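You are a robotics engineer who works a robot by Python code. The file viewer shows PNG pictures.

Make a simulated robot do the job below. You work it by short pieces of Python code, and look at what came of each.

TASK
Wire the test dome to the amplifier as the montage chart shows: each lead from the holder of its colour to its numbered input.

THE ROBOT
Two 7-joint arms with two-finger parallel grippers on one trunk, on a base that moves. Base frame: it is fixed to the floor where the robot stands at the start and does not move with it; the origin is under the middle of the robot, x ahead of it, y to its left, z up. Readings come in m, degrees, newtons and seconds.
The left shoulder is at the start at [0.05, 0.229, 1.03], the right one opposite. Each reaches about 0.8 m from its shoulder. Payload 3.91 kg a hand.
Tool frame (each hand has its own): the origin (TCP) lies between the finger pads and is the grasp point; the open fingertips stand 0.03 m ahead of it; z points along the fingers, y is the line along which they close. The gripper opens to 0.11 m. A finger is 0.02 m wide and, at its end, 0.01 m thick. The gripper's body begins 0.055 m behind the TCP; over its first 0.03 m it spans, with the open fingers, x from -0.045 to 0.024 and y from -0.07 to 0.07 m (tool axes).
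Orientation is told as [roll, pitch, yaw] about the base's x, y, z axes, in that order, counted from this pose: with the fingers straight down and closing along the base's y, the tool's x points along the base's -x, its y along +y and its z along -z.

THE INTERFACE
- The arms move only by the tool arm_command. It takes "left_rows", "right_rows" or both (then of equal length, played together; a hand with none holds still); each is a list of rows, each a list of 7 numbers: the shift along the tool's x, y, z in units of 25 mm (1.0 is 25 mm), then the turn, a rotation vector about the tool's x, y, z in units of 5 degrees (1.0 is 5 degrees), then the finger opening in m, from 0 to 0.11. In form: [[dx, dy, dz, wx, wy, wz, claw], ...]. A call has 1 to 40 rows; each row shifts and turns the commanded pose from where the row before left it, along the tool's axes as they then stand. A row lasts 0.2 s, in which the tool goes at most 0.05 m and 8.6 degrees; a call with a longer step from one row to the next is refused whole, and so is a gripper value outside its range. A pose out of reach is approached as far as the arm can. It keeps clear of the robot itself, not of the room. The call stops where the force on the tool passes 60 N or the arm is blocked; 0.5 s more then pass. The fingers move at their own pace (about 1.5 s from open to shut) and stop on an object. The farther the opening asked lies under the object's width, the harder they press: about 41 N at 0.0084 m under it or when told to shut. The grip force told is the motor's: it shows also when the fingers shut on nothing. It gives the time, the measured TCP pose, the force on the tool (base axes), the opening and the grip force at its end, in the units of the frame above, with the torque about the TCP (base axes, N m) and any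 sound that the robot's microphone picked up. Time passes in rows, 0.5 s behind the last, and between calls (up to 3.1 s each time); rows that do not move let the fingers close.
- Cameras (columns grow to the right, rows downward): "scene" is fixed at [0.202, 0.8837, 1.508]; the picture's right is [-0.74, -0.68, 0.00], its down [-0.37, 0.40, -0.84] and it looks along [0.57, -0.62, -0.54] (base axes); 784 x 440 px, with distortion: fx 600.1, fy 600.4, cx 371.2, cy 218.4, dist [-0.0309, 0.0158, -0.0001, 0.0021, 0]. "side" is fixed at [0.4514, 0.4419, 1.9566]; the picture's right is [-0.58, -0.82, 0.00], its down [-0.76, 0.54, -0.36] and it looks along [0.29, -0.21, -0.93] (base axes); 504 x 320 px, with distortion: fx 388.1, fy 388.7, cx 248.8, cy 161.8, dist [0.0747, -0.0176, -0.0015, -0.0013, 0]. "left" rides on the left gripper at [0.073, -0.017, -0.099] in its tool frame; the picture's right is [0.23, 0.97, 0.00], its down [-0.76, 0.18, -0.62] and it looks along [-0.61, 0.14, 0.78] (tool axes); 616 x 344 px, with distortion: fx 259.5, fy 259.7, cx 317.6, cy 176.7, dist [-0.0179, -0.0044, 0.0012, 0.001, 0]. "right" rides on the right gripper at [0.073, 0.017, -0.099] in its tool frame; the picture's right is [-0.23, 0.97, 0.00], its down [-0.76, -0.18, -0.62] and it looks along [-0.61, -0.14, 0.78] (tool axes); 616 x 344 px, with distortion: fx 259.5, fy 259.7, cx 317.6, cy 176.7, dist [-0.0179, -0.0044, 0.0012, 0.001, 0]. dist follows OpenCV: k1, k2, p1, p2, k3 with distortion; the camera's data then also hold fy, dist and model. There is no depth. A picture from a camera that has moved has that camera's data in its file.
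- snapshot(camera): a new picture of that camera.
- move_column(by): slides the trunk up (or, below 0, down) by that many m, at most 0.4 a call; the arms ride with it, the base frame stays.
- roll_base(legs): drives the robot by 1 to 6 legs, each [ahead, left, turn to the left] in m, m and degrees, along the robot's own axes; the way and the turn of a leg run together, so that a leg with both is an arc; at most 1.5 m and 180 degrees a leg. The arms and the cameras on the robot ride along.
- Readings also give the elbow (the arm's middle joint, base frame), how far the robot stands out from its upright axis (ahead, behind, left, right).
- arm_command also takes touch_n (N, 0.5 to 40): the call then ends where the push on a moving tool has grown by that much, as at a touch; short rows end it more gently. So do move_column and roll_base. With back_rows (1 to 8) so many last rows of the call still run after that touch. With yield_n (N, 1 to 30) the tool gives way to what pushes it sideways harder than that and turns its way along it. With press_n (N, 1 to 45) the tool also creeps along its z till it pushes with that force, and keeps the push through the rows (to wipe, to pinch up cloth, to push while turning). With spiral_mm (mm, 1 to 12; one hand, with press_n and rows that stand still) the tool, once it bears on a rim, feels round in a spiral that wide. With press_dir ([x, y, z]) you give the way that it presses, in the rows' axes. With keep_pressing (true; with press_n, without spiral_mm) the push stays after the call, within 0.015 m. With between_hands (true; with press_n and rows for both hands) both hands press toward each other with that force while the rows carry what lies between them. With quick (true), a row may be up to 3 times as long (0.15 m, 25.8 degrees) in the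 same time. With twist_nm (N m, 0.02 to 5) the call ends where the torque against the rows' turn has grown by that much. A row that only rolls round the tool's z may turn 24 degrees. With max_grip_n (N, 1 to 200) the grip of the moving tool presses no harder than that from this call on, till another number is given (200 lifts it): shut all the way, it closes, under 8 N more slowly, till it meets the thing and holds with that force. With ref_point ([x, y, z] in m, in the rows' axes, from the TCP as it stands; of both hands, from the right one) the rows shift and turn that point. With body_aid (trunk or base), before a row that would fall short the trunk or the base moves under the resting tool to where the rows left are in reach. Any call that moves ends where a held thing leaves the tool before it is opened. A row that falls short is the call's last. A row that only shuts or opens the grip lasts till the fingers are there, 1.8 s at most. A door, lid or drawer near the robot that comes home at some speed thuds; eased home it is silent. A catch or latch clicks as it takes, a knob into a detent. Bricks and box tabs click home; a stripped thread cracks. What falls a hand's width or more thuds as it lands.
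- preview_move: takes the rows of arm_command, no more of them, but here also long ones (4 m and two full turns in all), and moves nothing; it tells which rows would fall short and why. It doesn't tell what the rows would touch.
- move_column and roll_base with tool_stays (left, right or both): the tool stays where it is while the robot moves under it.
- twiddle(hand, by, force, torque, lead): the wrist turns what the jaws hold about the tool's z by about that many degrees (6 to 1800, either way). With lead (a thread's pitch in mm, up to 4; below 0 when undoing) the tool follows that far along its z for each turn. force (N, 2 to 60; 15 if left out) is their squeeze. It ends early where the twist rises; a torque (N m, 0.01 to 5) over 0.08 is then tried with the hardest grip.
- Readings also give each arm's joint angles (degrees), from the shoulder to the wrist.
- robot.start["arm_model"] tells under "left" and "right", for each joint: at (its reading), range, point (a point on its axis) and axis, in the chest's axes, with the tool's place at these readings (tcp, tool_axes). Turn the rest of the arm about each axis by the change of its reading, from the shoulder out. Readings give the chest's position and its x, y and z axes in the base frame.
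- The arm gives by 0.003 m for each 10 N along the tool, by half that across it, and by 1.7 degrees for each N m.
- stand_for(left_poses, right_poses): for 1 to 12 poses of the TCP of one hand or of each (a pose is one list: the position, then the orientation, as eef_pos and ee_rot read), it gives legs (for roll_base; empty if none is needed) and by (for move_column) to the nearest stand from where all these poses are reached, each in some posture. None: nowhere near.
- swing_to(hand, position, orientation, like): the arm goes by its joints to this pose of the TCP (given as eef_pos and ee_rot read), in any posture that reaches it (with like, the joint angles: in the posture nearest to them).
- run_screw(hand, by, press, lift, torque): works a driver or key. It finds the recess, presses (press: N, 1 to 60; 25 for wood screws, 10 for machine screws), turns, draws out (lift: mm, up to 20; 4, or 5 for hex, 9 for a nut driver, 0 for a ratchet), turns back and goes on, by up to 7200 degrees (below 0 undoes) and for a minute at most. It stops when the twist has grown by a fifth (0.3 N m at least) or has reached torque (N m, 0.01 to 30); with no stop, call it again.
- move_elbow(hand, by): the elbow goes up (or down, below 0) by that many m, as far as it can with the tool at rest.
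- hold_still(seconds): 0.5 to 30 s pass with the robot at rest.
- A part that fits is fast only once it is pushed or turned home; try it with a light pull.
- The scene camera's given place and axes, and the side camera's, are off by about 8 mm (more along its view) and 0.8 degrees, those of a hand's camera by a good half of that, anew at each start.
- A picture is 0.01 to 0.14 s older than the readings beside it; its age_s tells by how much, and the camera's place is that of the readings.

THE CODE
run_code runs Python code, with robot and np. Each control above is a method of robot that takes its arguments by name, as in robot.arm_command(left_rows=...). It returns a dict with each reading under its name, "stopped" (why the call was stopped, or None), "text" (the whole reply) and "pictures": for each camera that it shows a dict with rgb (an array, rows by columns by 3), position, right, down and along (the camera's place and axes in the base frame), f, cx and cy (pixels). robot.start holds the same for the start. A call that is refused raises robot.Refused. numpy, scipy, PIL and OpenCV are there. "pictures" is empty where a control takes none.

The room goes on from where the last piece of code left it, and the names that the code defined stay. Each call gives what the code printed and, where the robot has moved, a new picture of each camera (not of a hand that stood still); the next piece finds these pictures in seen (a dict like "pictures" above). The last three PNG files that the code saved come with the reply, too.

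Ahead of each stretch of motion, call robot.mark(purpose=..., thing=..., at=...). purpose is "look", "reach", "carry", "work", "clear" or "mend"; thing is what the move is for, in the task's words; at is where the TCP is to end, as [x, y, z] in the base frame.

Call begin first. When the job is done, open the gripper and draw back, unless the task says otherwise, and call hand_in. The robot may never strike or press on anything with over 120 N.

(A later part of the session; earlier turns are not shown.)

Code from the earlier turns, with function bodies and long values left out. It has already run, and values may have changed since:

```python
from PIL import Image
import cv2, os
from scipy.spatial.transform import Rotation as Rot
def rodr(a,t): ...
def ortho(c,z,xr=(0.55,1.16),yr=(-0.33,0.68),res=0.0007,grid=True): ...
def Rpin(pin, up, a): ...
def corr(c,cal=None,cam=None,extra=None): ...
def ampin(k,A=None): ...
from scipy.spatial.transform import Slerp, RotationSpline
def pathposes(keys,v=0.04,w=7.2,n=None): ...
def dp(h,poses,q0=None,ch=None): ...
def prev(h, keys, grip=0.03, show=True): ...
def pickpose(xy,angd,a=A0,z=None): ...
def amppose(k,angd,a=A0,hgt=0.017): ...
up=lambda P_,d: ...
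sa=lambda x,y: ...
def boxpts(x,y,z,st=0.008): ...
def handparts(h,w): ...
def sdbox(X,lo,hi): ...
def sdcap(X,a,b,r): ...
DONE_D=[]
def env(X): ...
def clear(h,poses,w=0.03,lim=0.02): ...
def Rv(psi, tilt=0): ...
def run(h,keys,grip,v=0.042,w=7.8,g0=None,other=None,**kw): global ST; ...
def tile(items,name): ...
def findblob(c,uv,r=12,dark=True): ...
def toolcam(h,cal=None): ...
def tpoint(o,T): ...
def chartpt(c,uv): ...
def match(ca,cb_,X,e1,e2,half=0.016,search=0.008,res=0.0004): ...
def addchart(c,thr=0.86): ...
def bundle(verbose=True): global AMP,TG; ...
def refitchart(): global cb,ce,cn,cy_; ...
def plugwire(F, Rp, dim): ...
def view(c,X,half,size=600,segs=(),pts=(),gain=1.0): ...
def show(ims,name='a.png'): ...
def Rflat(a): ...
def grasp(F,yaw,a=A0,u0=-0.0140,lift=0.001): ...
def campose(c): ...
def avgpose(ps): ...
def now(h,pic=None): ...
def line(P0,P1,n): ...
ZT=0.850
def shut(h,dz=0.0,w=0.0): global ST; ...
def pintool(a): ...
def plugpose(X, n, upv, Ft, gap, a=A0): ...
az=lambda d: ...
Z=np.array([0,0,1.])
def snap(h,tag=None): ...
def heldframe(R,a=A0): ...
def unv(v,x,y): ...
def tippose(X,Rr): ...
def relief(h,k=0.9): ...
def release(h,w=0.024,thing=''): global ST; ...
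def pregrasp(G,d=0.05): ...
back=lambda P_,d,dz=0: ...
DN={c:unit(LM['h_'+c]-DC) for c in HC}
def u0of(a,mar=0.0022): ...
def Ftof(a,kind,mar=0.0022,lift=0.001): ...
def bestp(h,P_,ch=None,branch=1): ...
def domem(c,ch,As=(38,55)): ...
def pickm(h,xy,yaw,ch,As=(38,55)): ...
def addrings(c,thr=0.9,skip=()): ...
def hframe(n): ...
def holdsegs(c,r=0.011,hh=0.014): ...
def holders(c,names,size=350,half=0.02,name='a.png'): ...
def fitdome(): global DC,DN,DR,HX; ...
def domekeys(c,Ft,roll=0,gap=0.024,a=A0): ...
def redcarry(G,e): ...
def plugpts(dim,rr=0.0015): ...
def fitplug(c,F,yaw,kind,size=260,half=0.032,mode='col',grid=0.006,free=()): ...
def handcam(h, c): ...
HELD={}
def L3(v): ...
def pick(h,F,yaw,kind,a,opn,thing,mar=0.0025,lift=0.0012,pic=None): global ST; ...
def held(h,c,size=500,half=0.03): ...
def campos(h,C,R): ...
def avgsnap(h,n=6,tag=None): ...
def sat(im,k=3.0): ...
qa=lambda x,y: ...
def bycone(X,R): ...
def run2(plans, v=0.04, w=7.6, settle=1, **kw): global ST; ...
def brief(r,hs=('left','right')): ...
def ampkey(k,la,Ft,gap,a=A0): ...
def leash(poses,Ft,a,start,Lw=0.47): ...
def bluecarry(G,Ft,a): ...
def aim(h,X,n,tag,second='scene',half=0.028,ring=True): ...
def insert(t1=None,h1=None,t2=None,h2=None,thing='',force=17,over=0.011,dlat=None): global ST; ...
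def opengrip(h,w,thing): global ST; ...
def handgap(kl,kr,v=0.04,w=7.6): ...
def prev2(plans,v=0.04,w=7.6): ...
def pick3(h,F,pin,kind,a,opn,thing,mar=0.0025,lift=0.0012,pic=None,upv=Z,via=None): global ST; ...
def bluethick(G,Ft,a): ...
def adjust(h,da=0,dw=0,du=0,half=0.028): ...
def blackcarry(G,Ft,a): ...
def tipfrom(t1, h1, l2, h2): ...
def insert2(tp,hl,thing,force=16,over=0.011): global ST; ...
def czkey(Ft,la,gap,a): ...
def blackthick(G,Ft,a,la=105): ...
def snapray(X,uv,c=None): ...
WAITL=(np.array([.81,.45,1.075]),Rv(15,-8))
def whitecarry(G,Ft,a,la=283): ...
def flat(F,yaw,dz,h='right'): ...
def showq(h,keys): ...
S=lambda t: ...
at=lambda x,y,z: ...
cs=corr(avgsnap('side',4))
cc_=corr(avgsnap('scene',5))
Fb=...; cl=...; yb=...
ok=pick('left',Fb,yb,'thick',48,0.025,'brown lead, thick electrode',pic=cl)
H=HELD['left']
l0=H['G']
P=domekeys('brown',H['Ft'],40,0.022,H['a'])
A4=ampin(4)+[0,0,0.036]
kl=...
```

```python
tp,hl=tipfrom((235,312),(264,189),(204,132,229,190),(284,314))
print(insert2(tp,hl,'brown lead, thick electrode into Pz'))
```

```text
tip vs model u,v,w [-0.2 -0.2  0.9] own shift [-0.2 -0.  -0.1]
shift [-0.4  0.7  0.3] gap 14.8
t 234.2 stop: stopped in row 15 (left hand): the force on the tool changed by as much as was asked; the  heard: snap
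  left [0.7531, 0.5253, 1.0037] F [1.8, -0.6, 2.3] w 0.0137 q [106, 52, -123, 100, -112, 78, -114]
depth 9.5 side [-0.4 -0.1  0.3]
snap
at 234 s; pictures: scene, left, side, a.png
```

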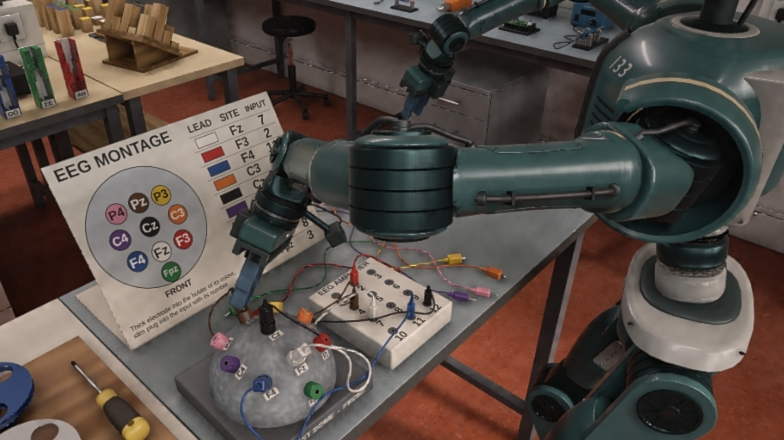

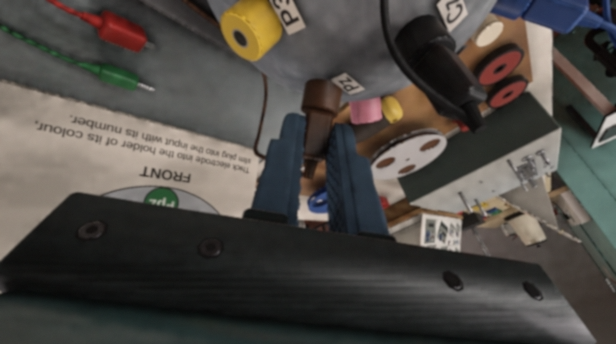

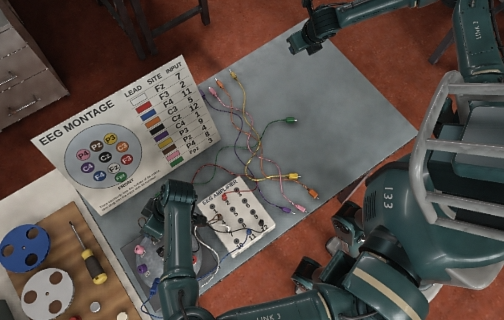

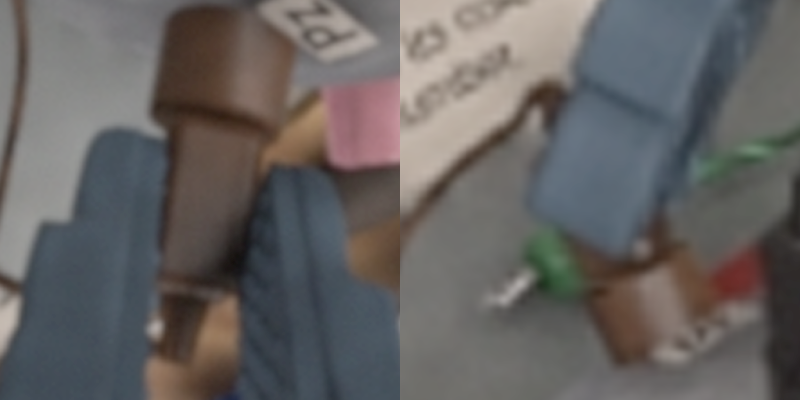

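```python
DONE_D.append('brown')
cr=avgsnap('right',5);ch=handcam('right',cr)
Fp,yp,vw=fitplug(ch,(1.088,0.151),0,'thick',grid=0.008);show([vw,view(ch,Fp,0.08,500,gain=1.2)])
def rolled(F,yaw,a,roll,kind='thick',lift=0.0012):
    pin=az(yaw);upv=rodr(pin,np.radians(roll))@Z;R=Rpin(pin,upv,a);return np.array(F)-R@Ftof(a,kind,0.0025,lift),R
for a in (45,60,75):
  for roll in (0,10,18):
    G=rolled(Fp,yp,a,roll,lift=0.0012+0.02*np.sin(np.radians(roll)));m,q=bestp('right',G,None,-1)
    print(a,roll,G[0].round(3),round(m),None if q is None else q.round(),clear('right',[G,up(G,0.05)],0.021,0.025))
```

```text
fit [1.0877 0.1528 0.857 ] yaw 1.2 moved [-0.3  1.8  0. ] 
45 0 [1.057 0.152 0.879] 21 [  67.   -2.  -89.   35.   29.  -52. -104.] tip-table 1@0 body-chart 6@0 fing-table 19@0
45 10 [1.057 0.148 0.882] 29 [ 68.   6. -91.  45.  30. -47. -95.] tip-table 1@0 body-chart 16@0 fing-table 17@0
45 18 [1.057 0.143 0.884] 33 [ 68.  10. -92.  50.  30. -42. -88.] tip-table 1@0 fing-table 16@0
60 0 [1.062 0.152 0.882] -1 None tip-table 1@0 body-chart 6@0 wrist-chart 21@0 fing-table 24@0
60 10 [1.062 0.147 0.885] 16 [  80.   -3. -126.   29.   96.  -38. -120.] tip-table 1@0 body-chart 19@0 fing-table 23@0
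60 18 [1.062 0.143 0.887] 24 [  81.    4. -121.   38.   91.  -32. -115.] tip-table 1@0 fing-table 22@0
75 0 [1.068 0.152 0.883] -1 None tip-table 1@0 wrist-chart 4@0 body-chart 5@0
75 10 [1.068 0.147 0.886] -1 None tip-table 1@0 body-chart 21@0
75 18 [1.068 0.143 0.887] -1 None tip-table 1@0
at 234 s; pictures: a.png
```

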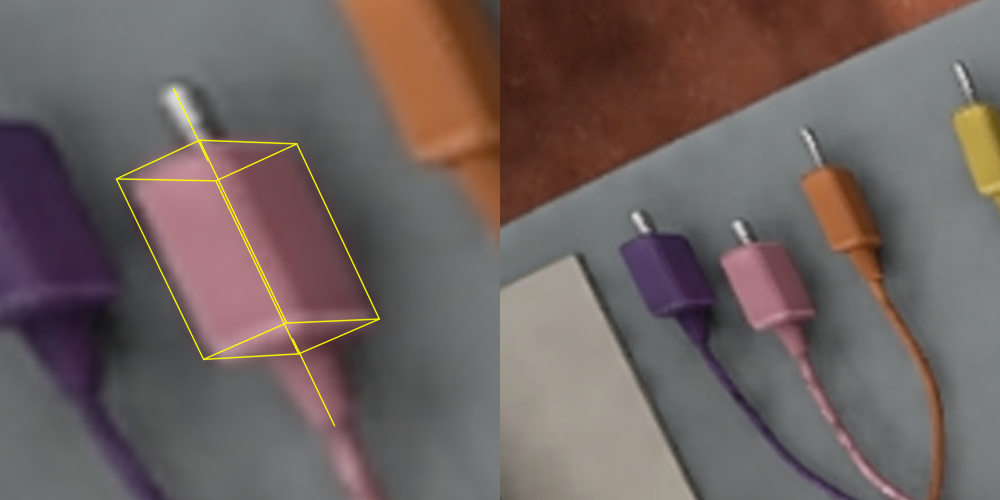

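```python
opengrip('left',0.026,'brown lead, thick electrode')
l0=now('left',snap('left'));r0=now('right',cr)
kl=[l0,back(l0,0.045,0.02),(np.array([0.775,0.48,1.11]),Rv(270,-15)),(np.array([0.79,0.46,1.10]),Rv(325,-10)),WAITL]
LIFT=0.0012+0.02*np.sin(np.radians(10))
G=rolled(Fp,yp,45,10,lift=LIFT);PG=(G[0]+[-0.014,-0.004,0.042],G[1])
kr=[r0,(np.array([1.01,0.04,0.99]),Slerp([0,1],Rot.from_matrix([r0[1],PG[1]]))(.6).as_matrix()),PG]
print(clear('left',pathposes(kl),0.026,0.025),'|',clear('right',pathposes(kr),0.021,0.03),'gap',handgap(kl,kr));prev('left',kl);prev('right',kr+[G])
if prev2({'left':kl,'right':kr}):
    robot.mark(purpose='reach',thing='pink lead, thick electrode',at=L3(PG[0]))
    run2({'left':(kl,0.026),'right':(kr,0.021)})
    cr=avgsnap('right',4);ch=handcam('right',cr)
    Fp,yp,vw=fitplug(ch,Fp,yp,'thick');show([vw,view(ch,Fp,0.07,500,gain=1.2)])
```

```text
t 234.9 stop:  heard: None
  left [0.7535, 0.5248, 1.0038] F [-0.2, 0.1, -0.1] w 0.0256 q [106, 52, -123, 99, -111, 78, -115]
tip-dplug 2@0 fing-dplug 24@0 tip-hold 25@0 | body-chart 20@8 gap 0.22582872830708792
rows 27 | own: margin 24 step 6 end [ 110.   36. -120.   69.  -65.   87.   25.] | every row is in reach
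rows 11 | own: margin 25 step 9 end [  79.    2. -121.   45.   50.  -39.  -81.] | every row is in reach
every row is in reach
t 240.8 stop:  heard: None
  left [0.8103, 0.4484, 1.0743] F [-0.3, 0.4, 0.3] w 0.0256 q [104, 38, -110, 69, -72, 90, 27]
  right [1.0431, 0.1431, 0.9238] F [-0.5, 0.2, 0.6] w 0.0206 q [83, 8, -117, 57, 45, -45, -78]
left off [ 0.3 -1.6 -0.7] 0.4 rows 27
right off [-0.2 -0.7 -0.5] 0.2 rows 27
fit [1.0881 0.1555 0.857 ] yaw 5.0 moved [0.5 2.6 0. ]
at 241 s; pictures: scene, right, left, side, a.png
```

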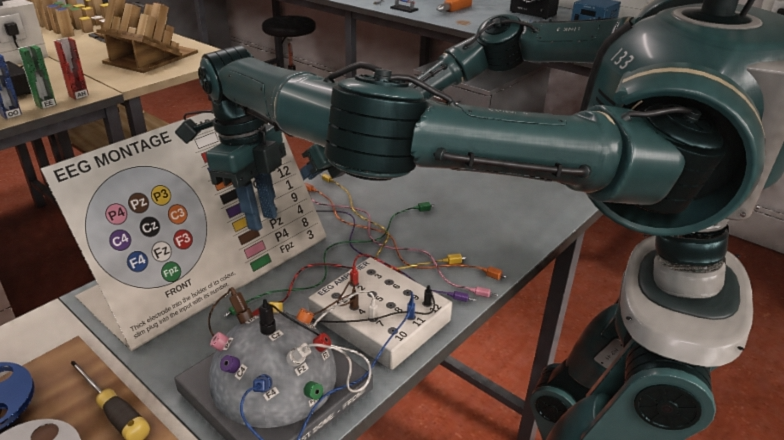

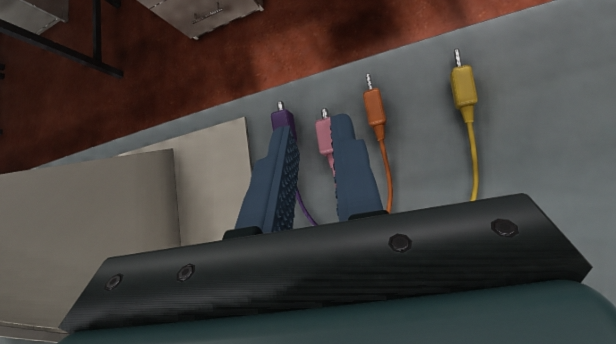

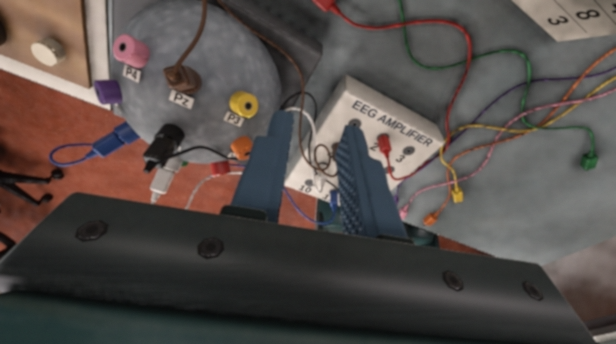

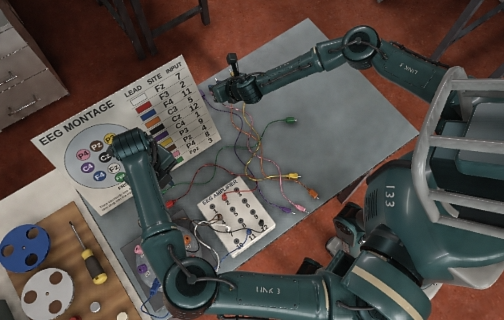

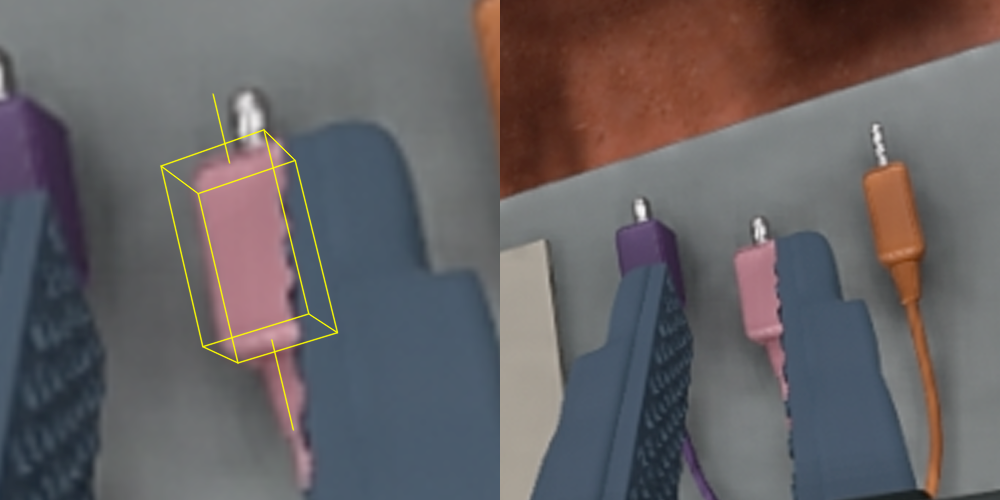

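```python
Fp=np.array([1.088,0.1522,0.857]);yp=1.0
upv=rodr(az(yp),np.radians(10))@Z
ok=pick3('right',Fp,az(yp),'thick',45,0.0215,'pink lead, thick electrode',lift=LIFT,pic=cr,upv=upv,via=np.array([-0.003,-0.002,0.016]));print(ok)
r0=HELD['right']['G']
k1=[r0,(np.array([1.045,0.14,0.93]),r0[1]),(np.array([0.98,0.115,1.02]),Rv(355,42)),(np.array([0.92,0.10,1.12]),Rv(350,40))]
k2=[k1[-1],(np.array([0.90,0.09,1.27]),Rv(345,42)),(np.array([0.90,0.07,1.43]),Rv(340,50))]
print(clear('right',pathposes(k1+k2[1:]),0.014,0.04));showq('right',k1+k2[1:]);prev('right',k1+k2[1:],0.0)
```

```text
clear: tip-table 1@5
t 242.8 stop:  heard: None
  right [1.0583, 0.1475, 0.8816] F [0.5, 0.2, 0.5] w 0.0137 q [77, 3, -117, 44, 47, -40, -82]
Ft [ 3.7  1.1 38.9] planned [ 3.4  0.  39.7] a 45.1
True
body-chart 18@0 tip-table 20@0 fing-table 36@0
[1.058 0.148 0.882] 28 [ 67.   5. -91.  44.  30. -47. -95.]
[1.045 0.14  0.93 ] 36 [ 72.  13. -91.  59.  32. -55. -93.]
[0.98  0.115 1.02 ] 38 [  90.   17. -104.   82.   49.  -77.  -84.]
[0.92 0.1  1.12] 33 [ 114.   17. -114.   95.   72.  -81.  -74.]
[0.9  0.09 1.27] 28 [ 134.   14. -114.   90.   91.  -87.  -81.]
[0.9  0.07 1.43] 20 [ 150.    6. -121.   70.  102.  -92.  -98.]
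rows 17 | own: margin 21 step 9 end [ 149.    7. -118.   70.   99.  -94.  -98.] | every row is in reach
at 243 s; pictures: scene, right, side
```

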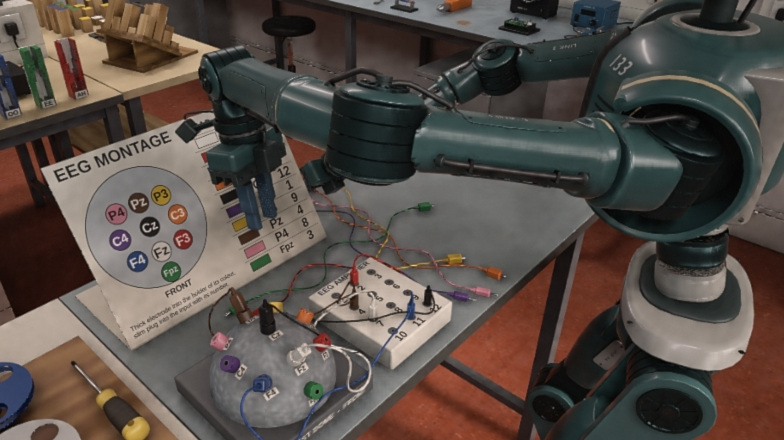

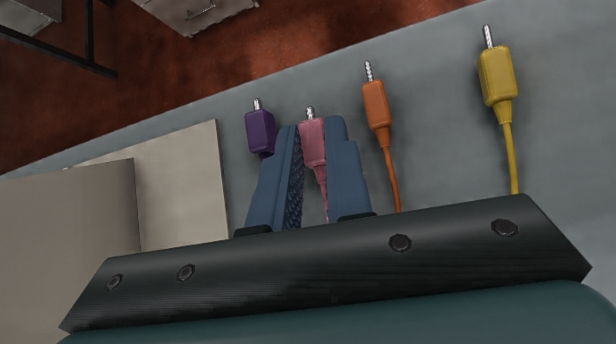

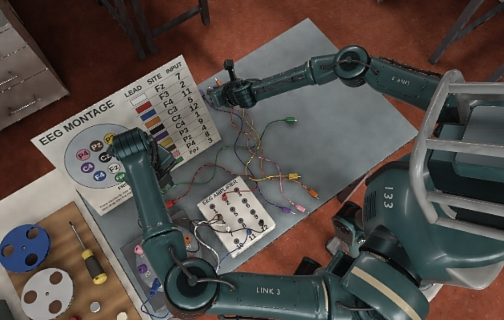

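```python
k1=[r0,(np.array([1.045,0.14,0.93]),r0[1]),(np.array([0.99,0.115,1.02]),Rv(355,42)),(np.array([0.94,0.10,1.14]),Rv(350,40))]
robot.mark(purpose='carry',thing='pink lead, out of the tangle',at=[0.90,0.07,1.43])
run2({'right':(k1,0.0)},v=0.025,settle=0)
def look(tag=None,xr=(0.55,1.16),yr=(-0.25,0.45),sc=(300,120,560,340)):
    global cs,cc_
    cs=corr(avgsnap('side',6));Image.fromarray(ortho(cs,ZT+0.003,xr=xr,yr=yr,res=0.0007)).save('o.png')
    cc_=corr(avgsnap('scene',6));x0,y0,x1,y1=sc;Image.fromarray(cv2.resize(cc_['rgb'][y0:y1,x0:x1],None,fx=4,fy=4,interpolation=cv2.INTER_CUBIC)).save('s.png')
look()
cl=avgsnap('left',5);Image.fromarray(cv2.resize(cl['rgb'][:240,300:],None,fx=3.5,fy=3.5,interpolation=cv2.INTER_CUBIC)).save('r.png')
```

```text
t 246.1 stop:  heard: None
  right [0.9389, 0.0984, 1.141] F [0.7, -0.6, -0.2] w 0.0135 q [110, 18, -107, 91, 69, -84, -80]
right off [-1.1 -1.6  1. ] 0.1 rows 14
at 249 s; pictures: scene, right, side, o.png, s.png, r.png
```

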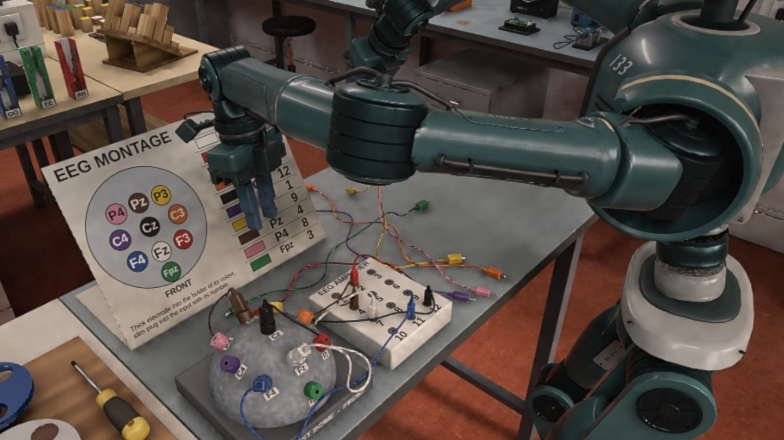

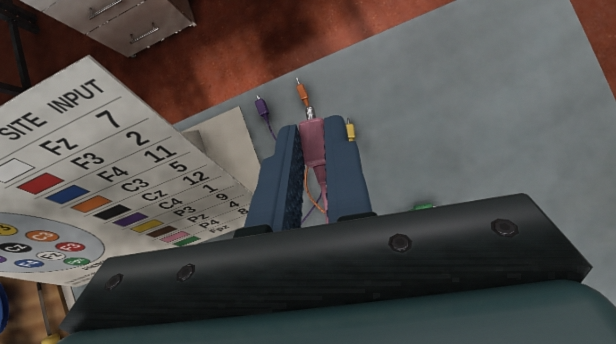

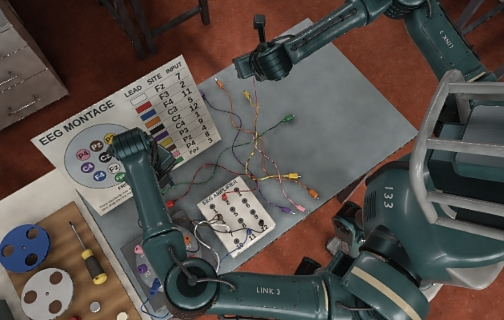

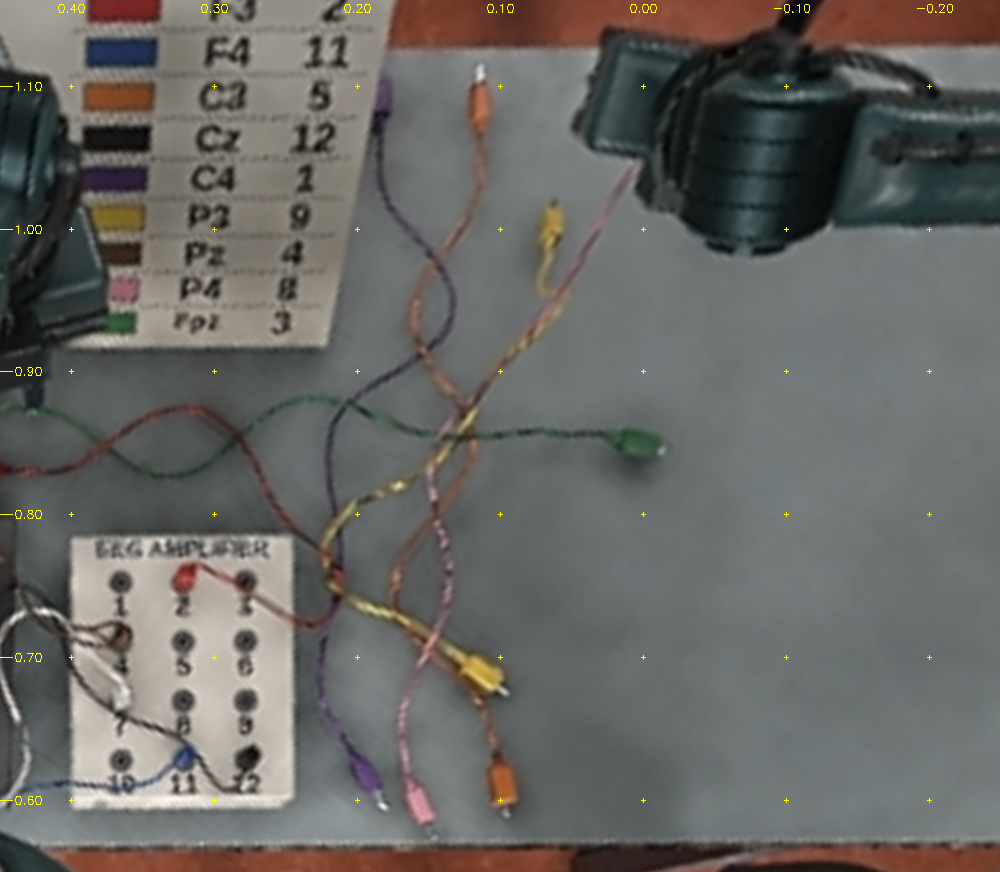

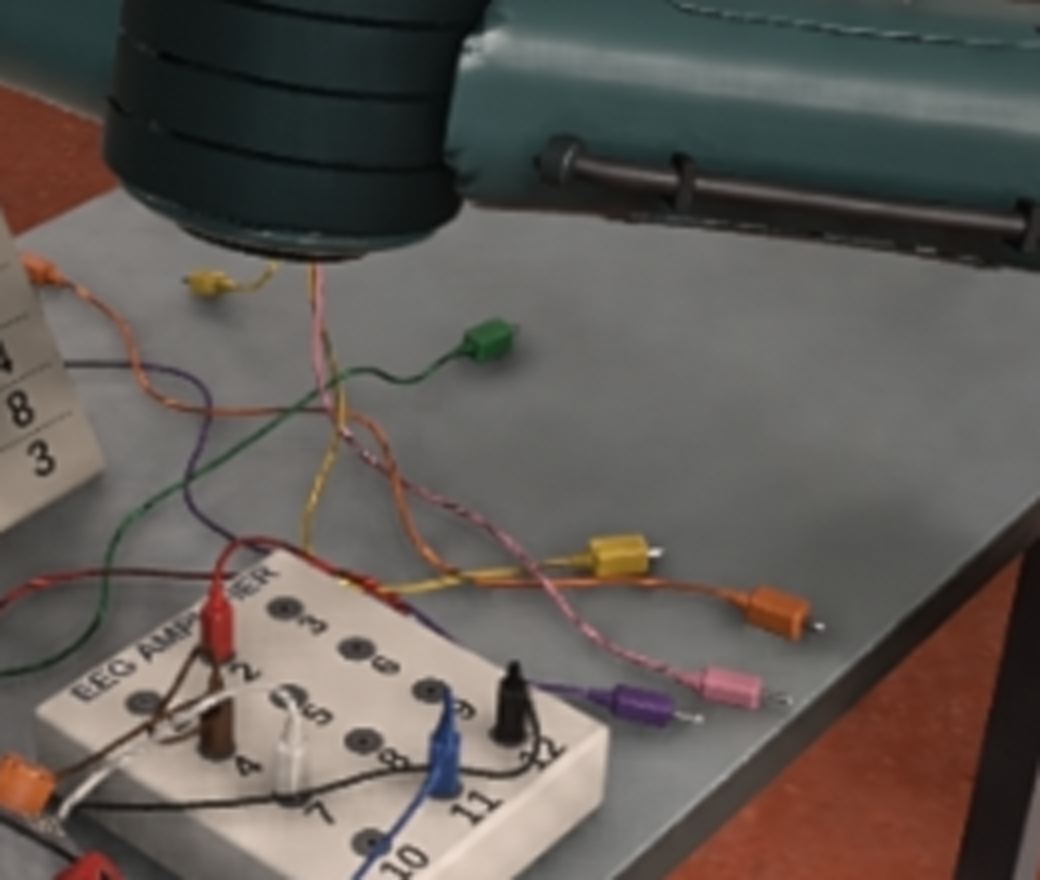

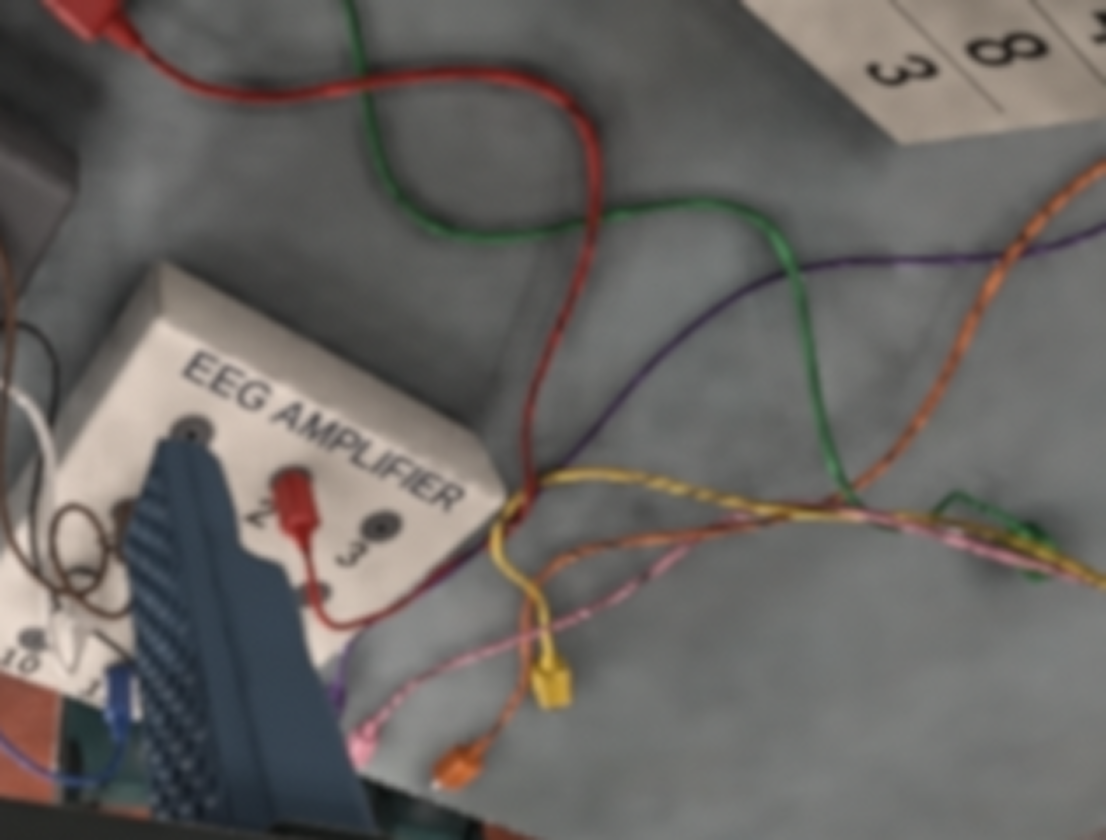

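```python
r0=now('right',snap('right'))
k2=[r0,(np.array([0.92,0.04,1.185]),Rv(340,40)),(np.array([0.85,0.01,1.21]),Rv(328,38)),(np.array([0.78,0.05,1.225]),Rv(318,36))]
showq('right',k2)
if prev('right',k2,0.0): run2({'right':(k2,0.0)},v=0.022,settle=0)
look()
cl=avgsnap('left',5);Image.fromarray(cv2.resize(cl['rgb'][:300,300:],None,fx=3.2,fy=3.2,interpolation=cv2.INTER_CUBIC)).save('r.png')
```

```text
[0.939 0.099 1.14 ] 33 [ 116.   17. -114.   91.   74.  -80.  -79.]
[0.92  0.04  1.185] 29 [ 125.   22. -116.   98.   82.  -86.  -73.]
[0.85 0.01 1.21] 25 [ 137.   22. -121.  108.   97.  -90.  -59.]
[0.78  0.05  1.225] 24 [ 145.    9. -121.  106.  115.  -91.  -47.]
rows 9 | own: margin 23 step 7 end [ 145.    9. -121.  106.  115.  -91.  -47.] | every row is in reach
t 252.1 stop:  heard: None
  right [0.7793, 0.0494, 1.2232] F [0.1, -0.8, -1.0] w 0.0135 q [136, 13, -110, 105, 108, -100, -43]
right off [-0.7 -0.6 -1.8] 0.32 rows 14
at 253 s; pictures: scene, right, side, o.png, s.png, r.png
```

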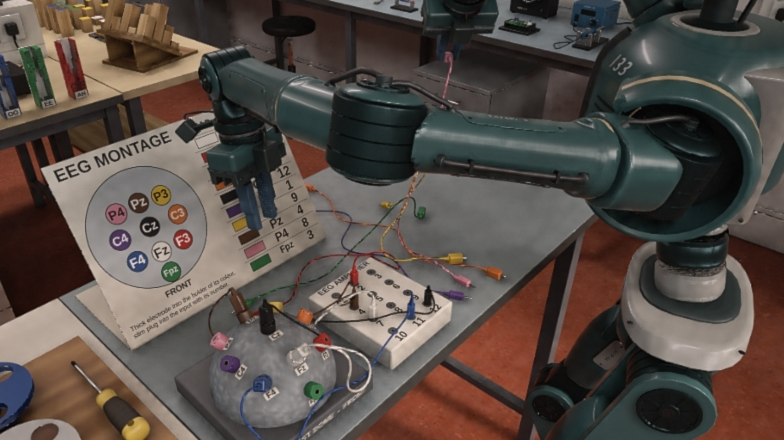

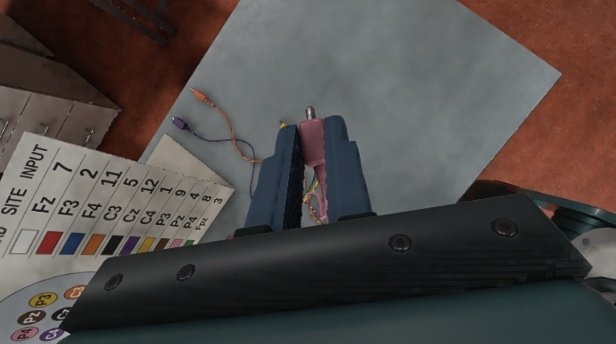

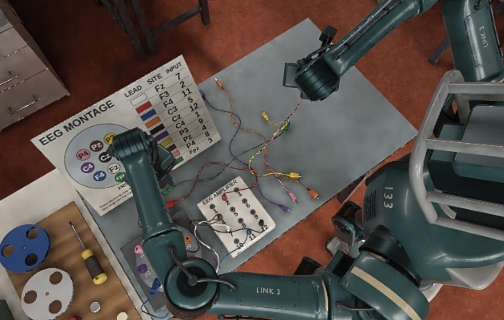

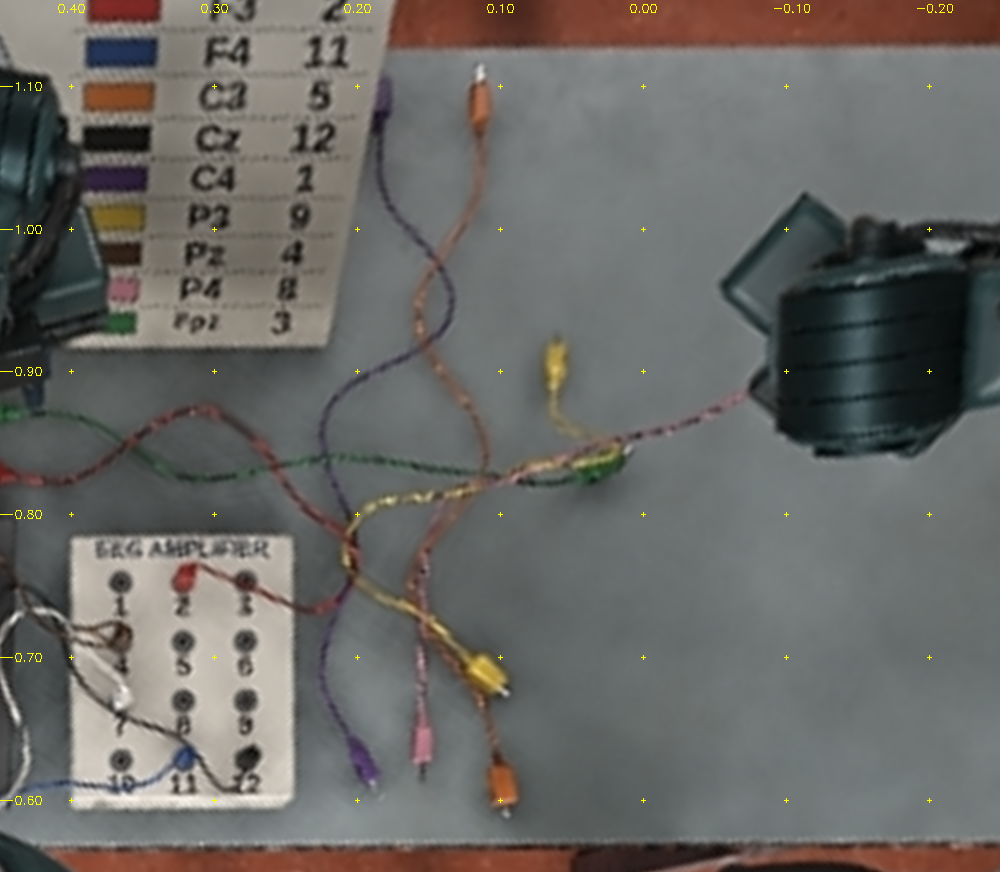

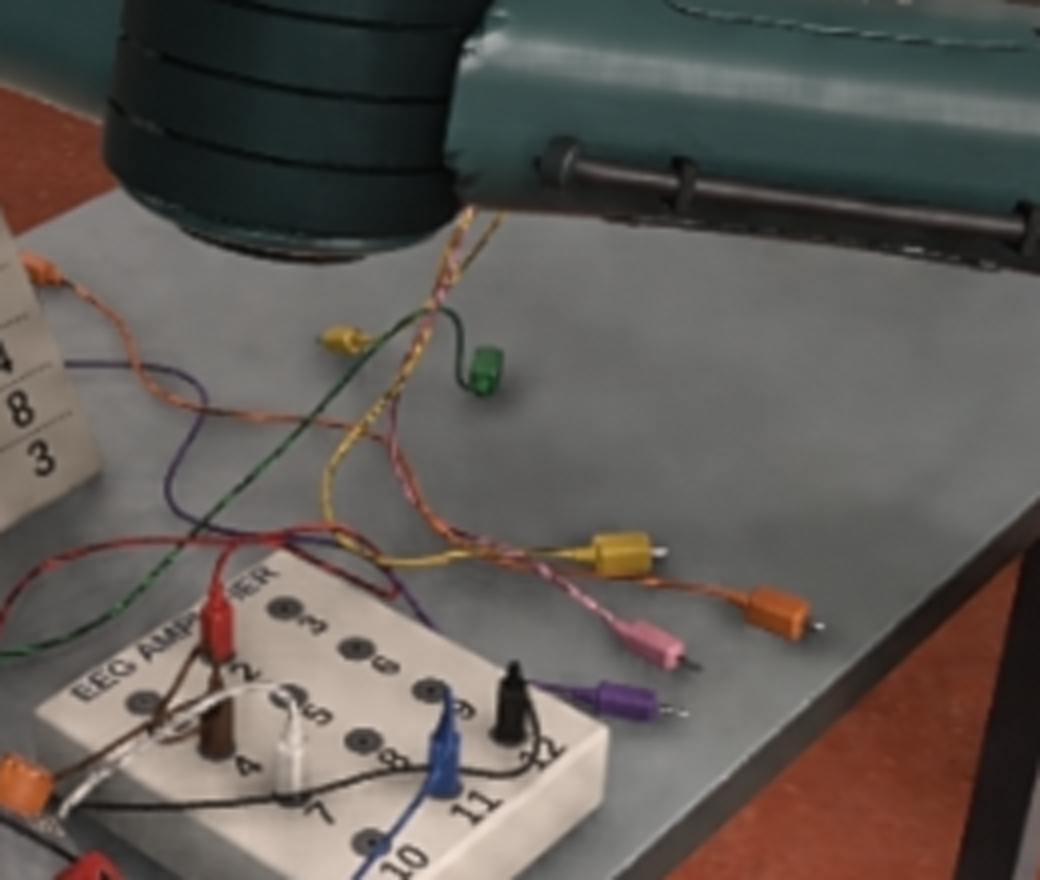

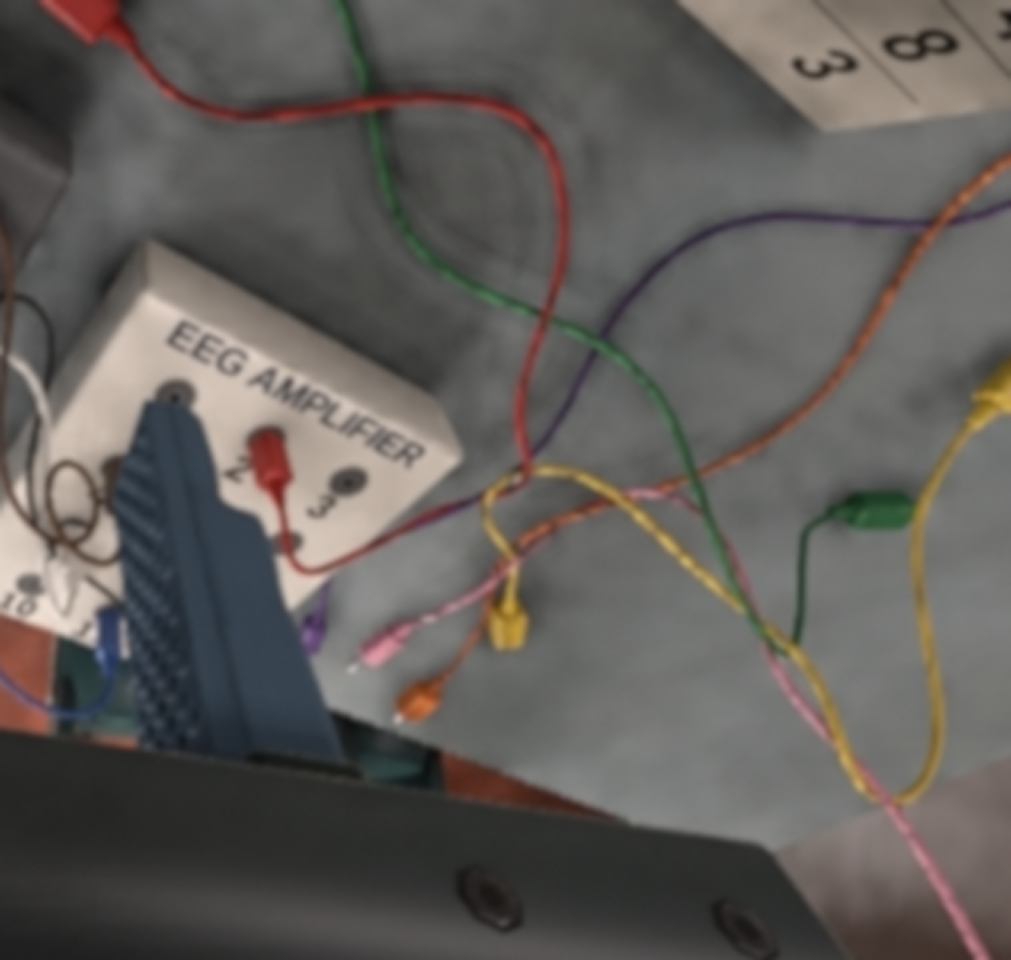

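```python
r0=now('right',snap('right'))
k3=[r0,(np.array([0.745,0.09,1.27]),Rv(325,36)),(np.array([0.75,0.16,1.285]),Rv(335,36))]
showq('right',k3)
if prev('right',k3,0.0): run2({'right':(k3,0.0)},v=0.02,settle=2)
look()
cl=avgsnap('left',5);Image.fromarray(cv2.resize(cl['rgb'][:300,300:],None,fx=3.2,fy=3.2,interpolation=cv2.INTER_CUBIC)).save('r.png')
```

```text
[0.78  0.05  1.224] 24 [ 145.    9. -121.  106.  115.  -91.  -47.]
[0.745 0.09  1.27 ] 19 [ 147.    6. -111.  101.  118.  -96.  -52.]
[0.75  0.16  1.285] 11 [ 136.   -1. -100.   88.  106. -104.  -59.]
rows 6 | own: margin 13 step 5 end [ 139.   -1. -103.   88.  109. -101.  -60.] | every row is in reach
t 255.3 stop:  heard: None
  right [0.749, 0.1598, 1.2844] F [-0.5, -0.7, -0.4] w 0.0135 q [140, -2, -103, 87, 110, -100, -60]
right off [-1.  -0.2 -0.6] 0.29 rows 12
at 256 s; pictures: scene, right, side, o.png, s.png, r.png
```

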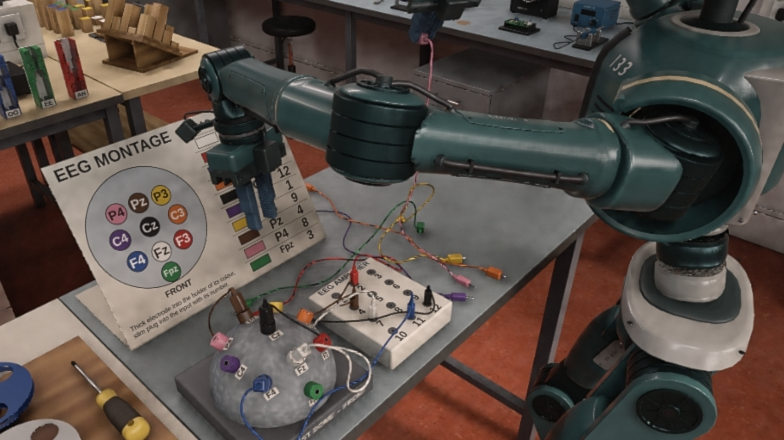

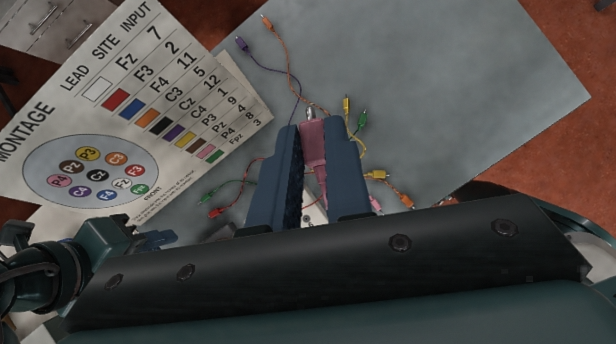

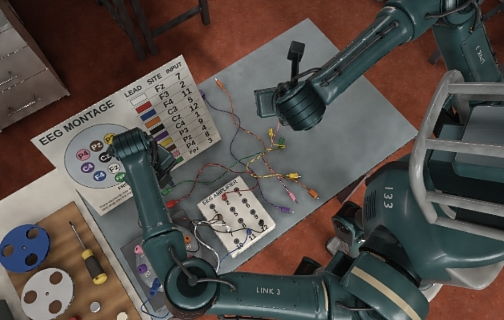

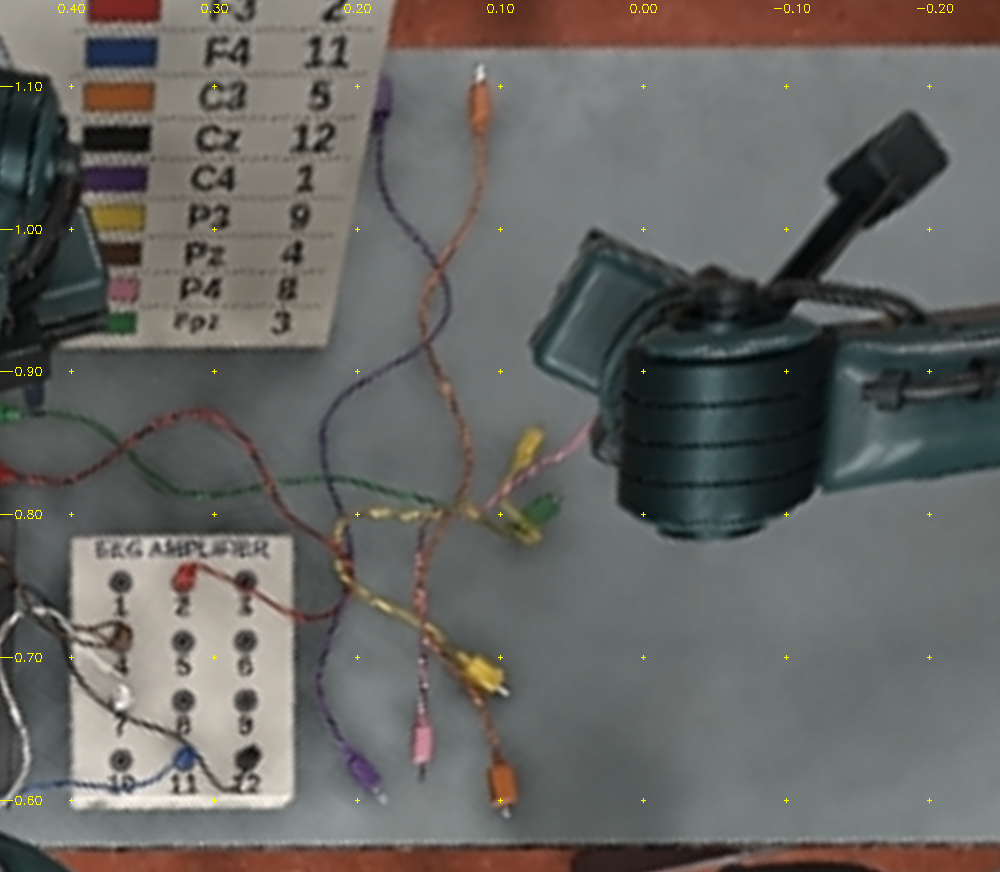

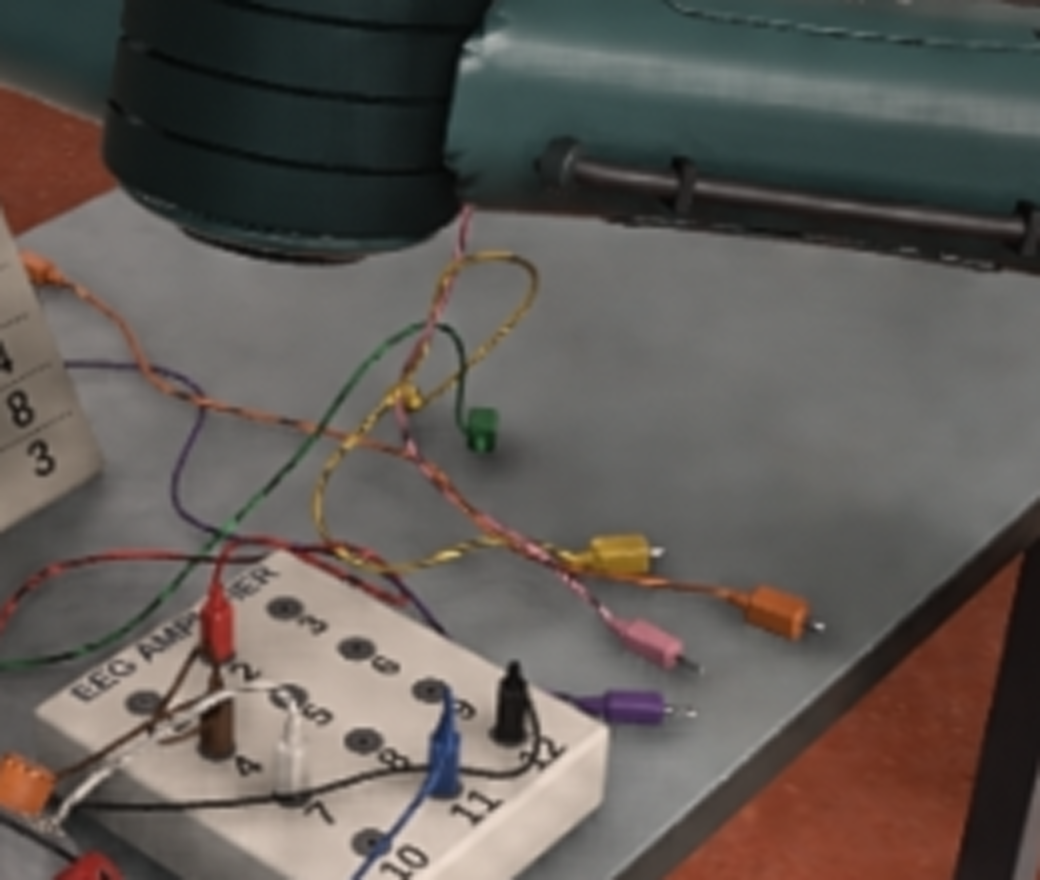

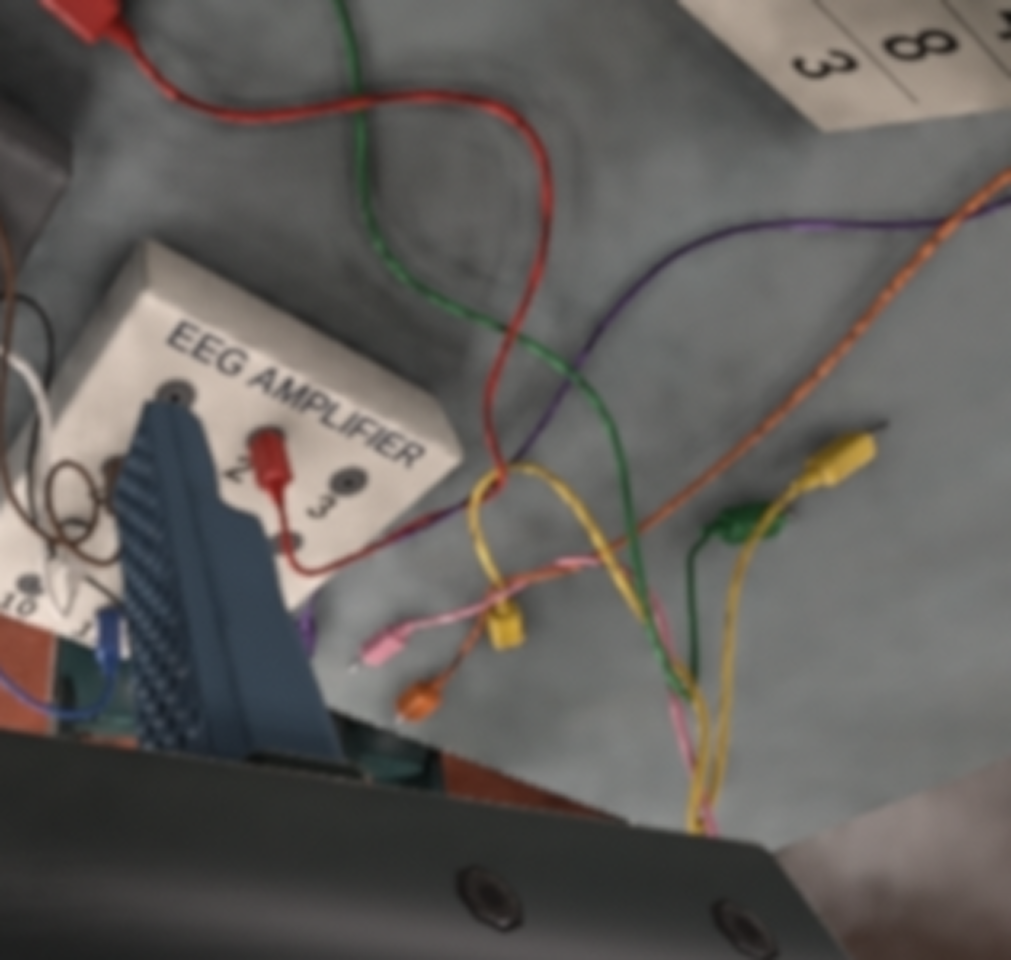

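```python
r0=now('right',snap('right'))
k4=[r0,(np.array([0.775,0.165,1.33]),Rv(335,38)),(np.array([0.815,0.15,1.375]),Rv(335,42))]
showq('right',k4)
if prev('right',k4,0.0): run2({'right':(k4,0.0)},v=0.018,settle=2)
look()
cl=avgsnap('left',5);Image.fromarray(cv2.resize(cl['rgb'][:300,300:],None,fx=3.2,fy=3.2,interpolation=cv2.INTER_CUBIC)).save('r.png')
```

```text
[0.75  0.16  1.286] 10 [ 136.   -1.  -99.   87.  106. -105.  -59.]
[0.775 0.165 1.33 ] 6 [ 137.   -3.  -98.   77.  103. -109.  -68.]
[0.815 0.15  1.375] 5 [ 139.   -2. -100.   69.   98. -110.  -79.]
rows 5 | own: margin 5 step 5 end [ 139.   -2. -101.   69.   99. -109.  -79.] | every row is in reach
t 258.4 stop:  heard: None
  right [0.8163, 0.1508, 1.3764] F [0.7, 0.4, -0.4] w 0.0135 q [143, -3, -106, 68, 104, -105, -80]
right off [1.3 0.8 1.4] 0.22 rows 11
at 259 s; pictures: scene, right, side, o.png, s.png, r.png
```

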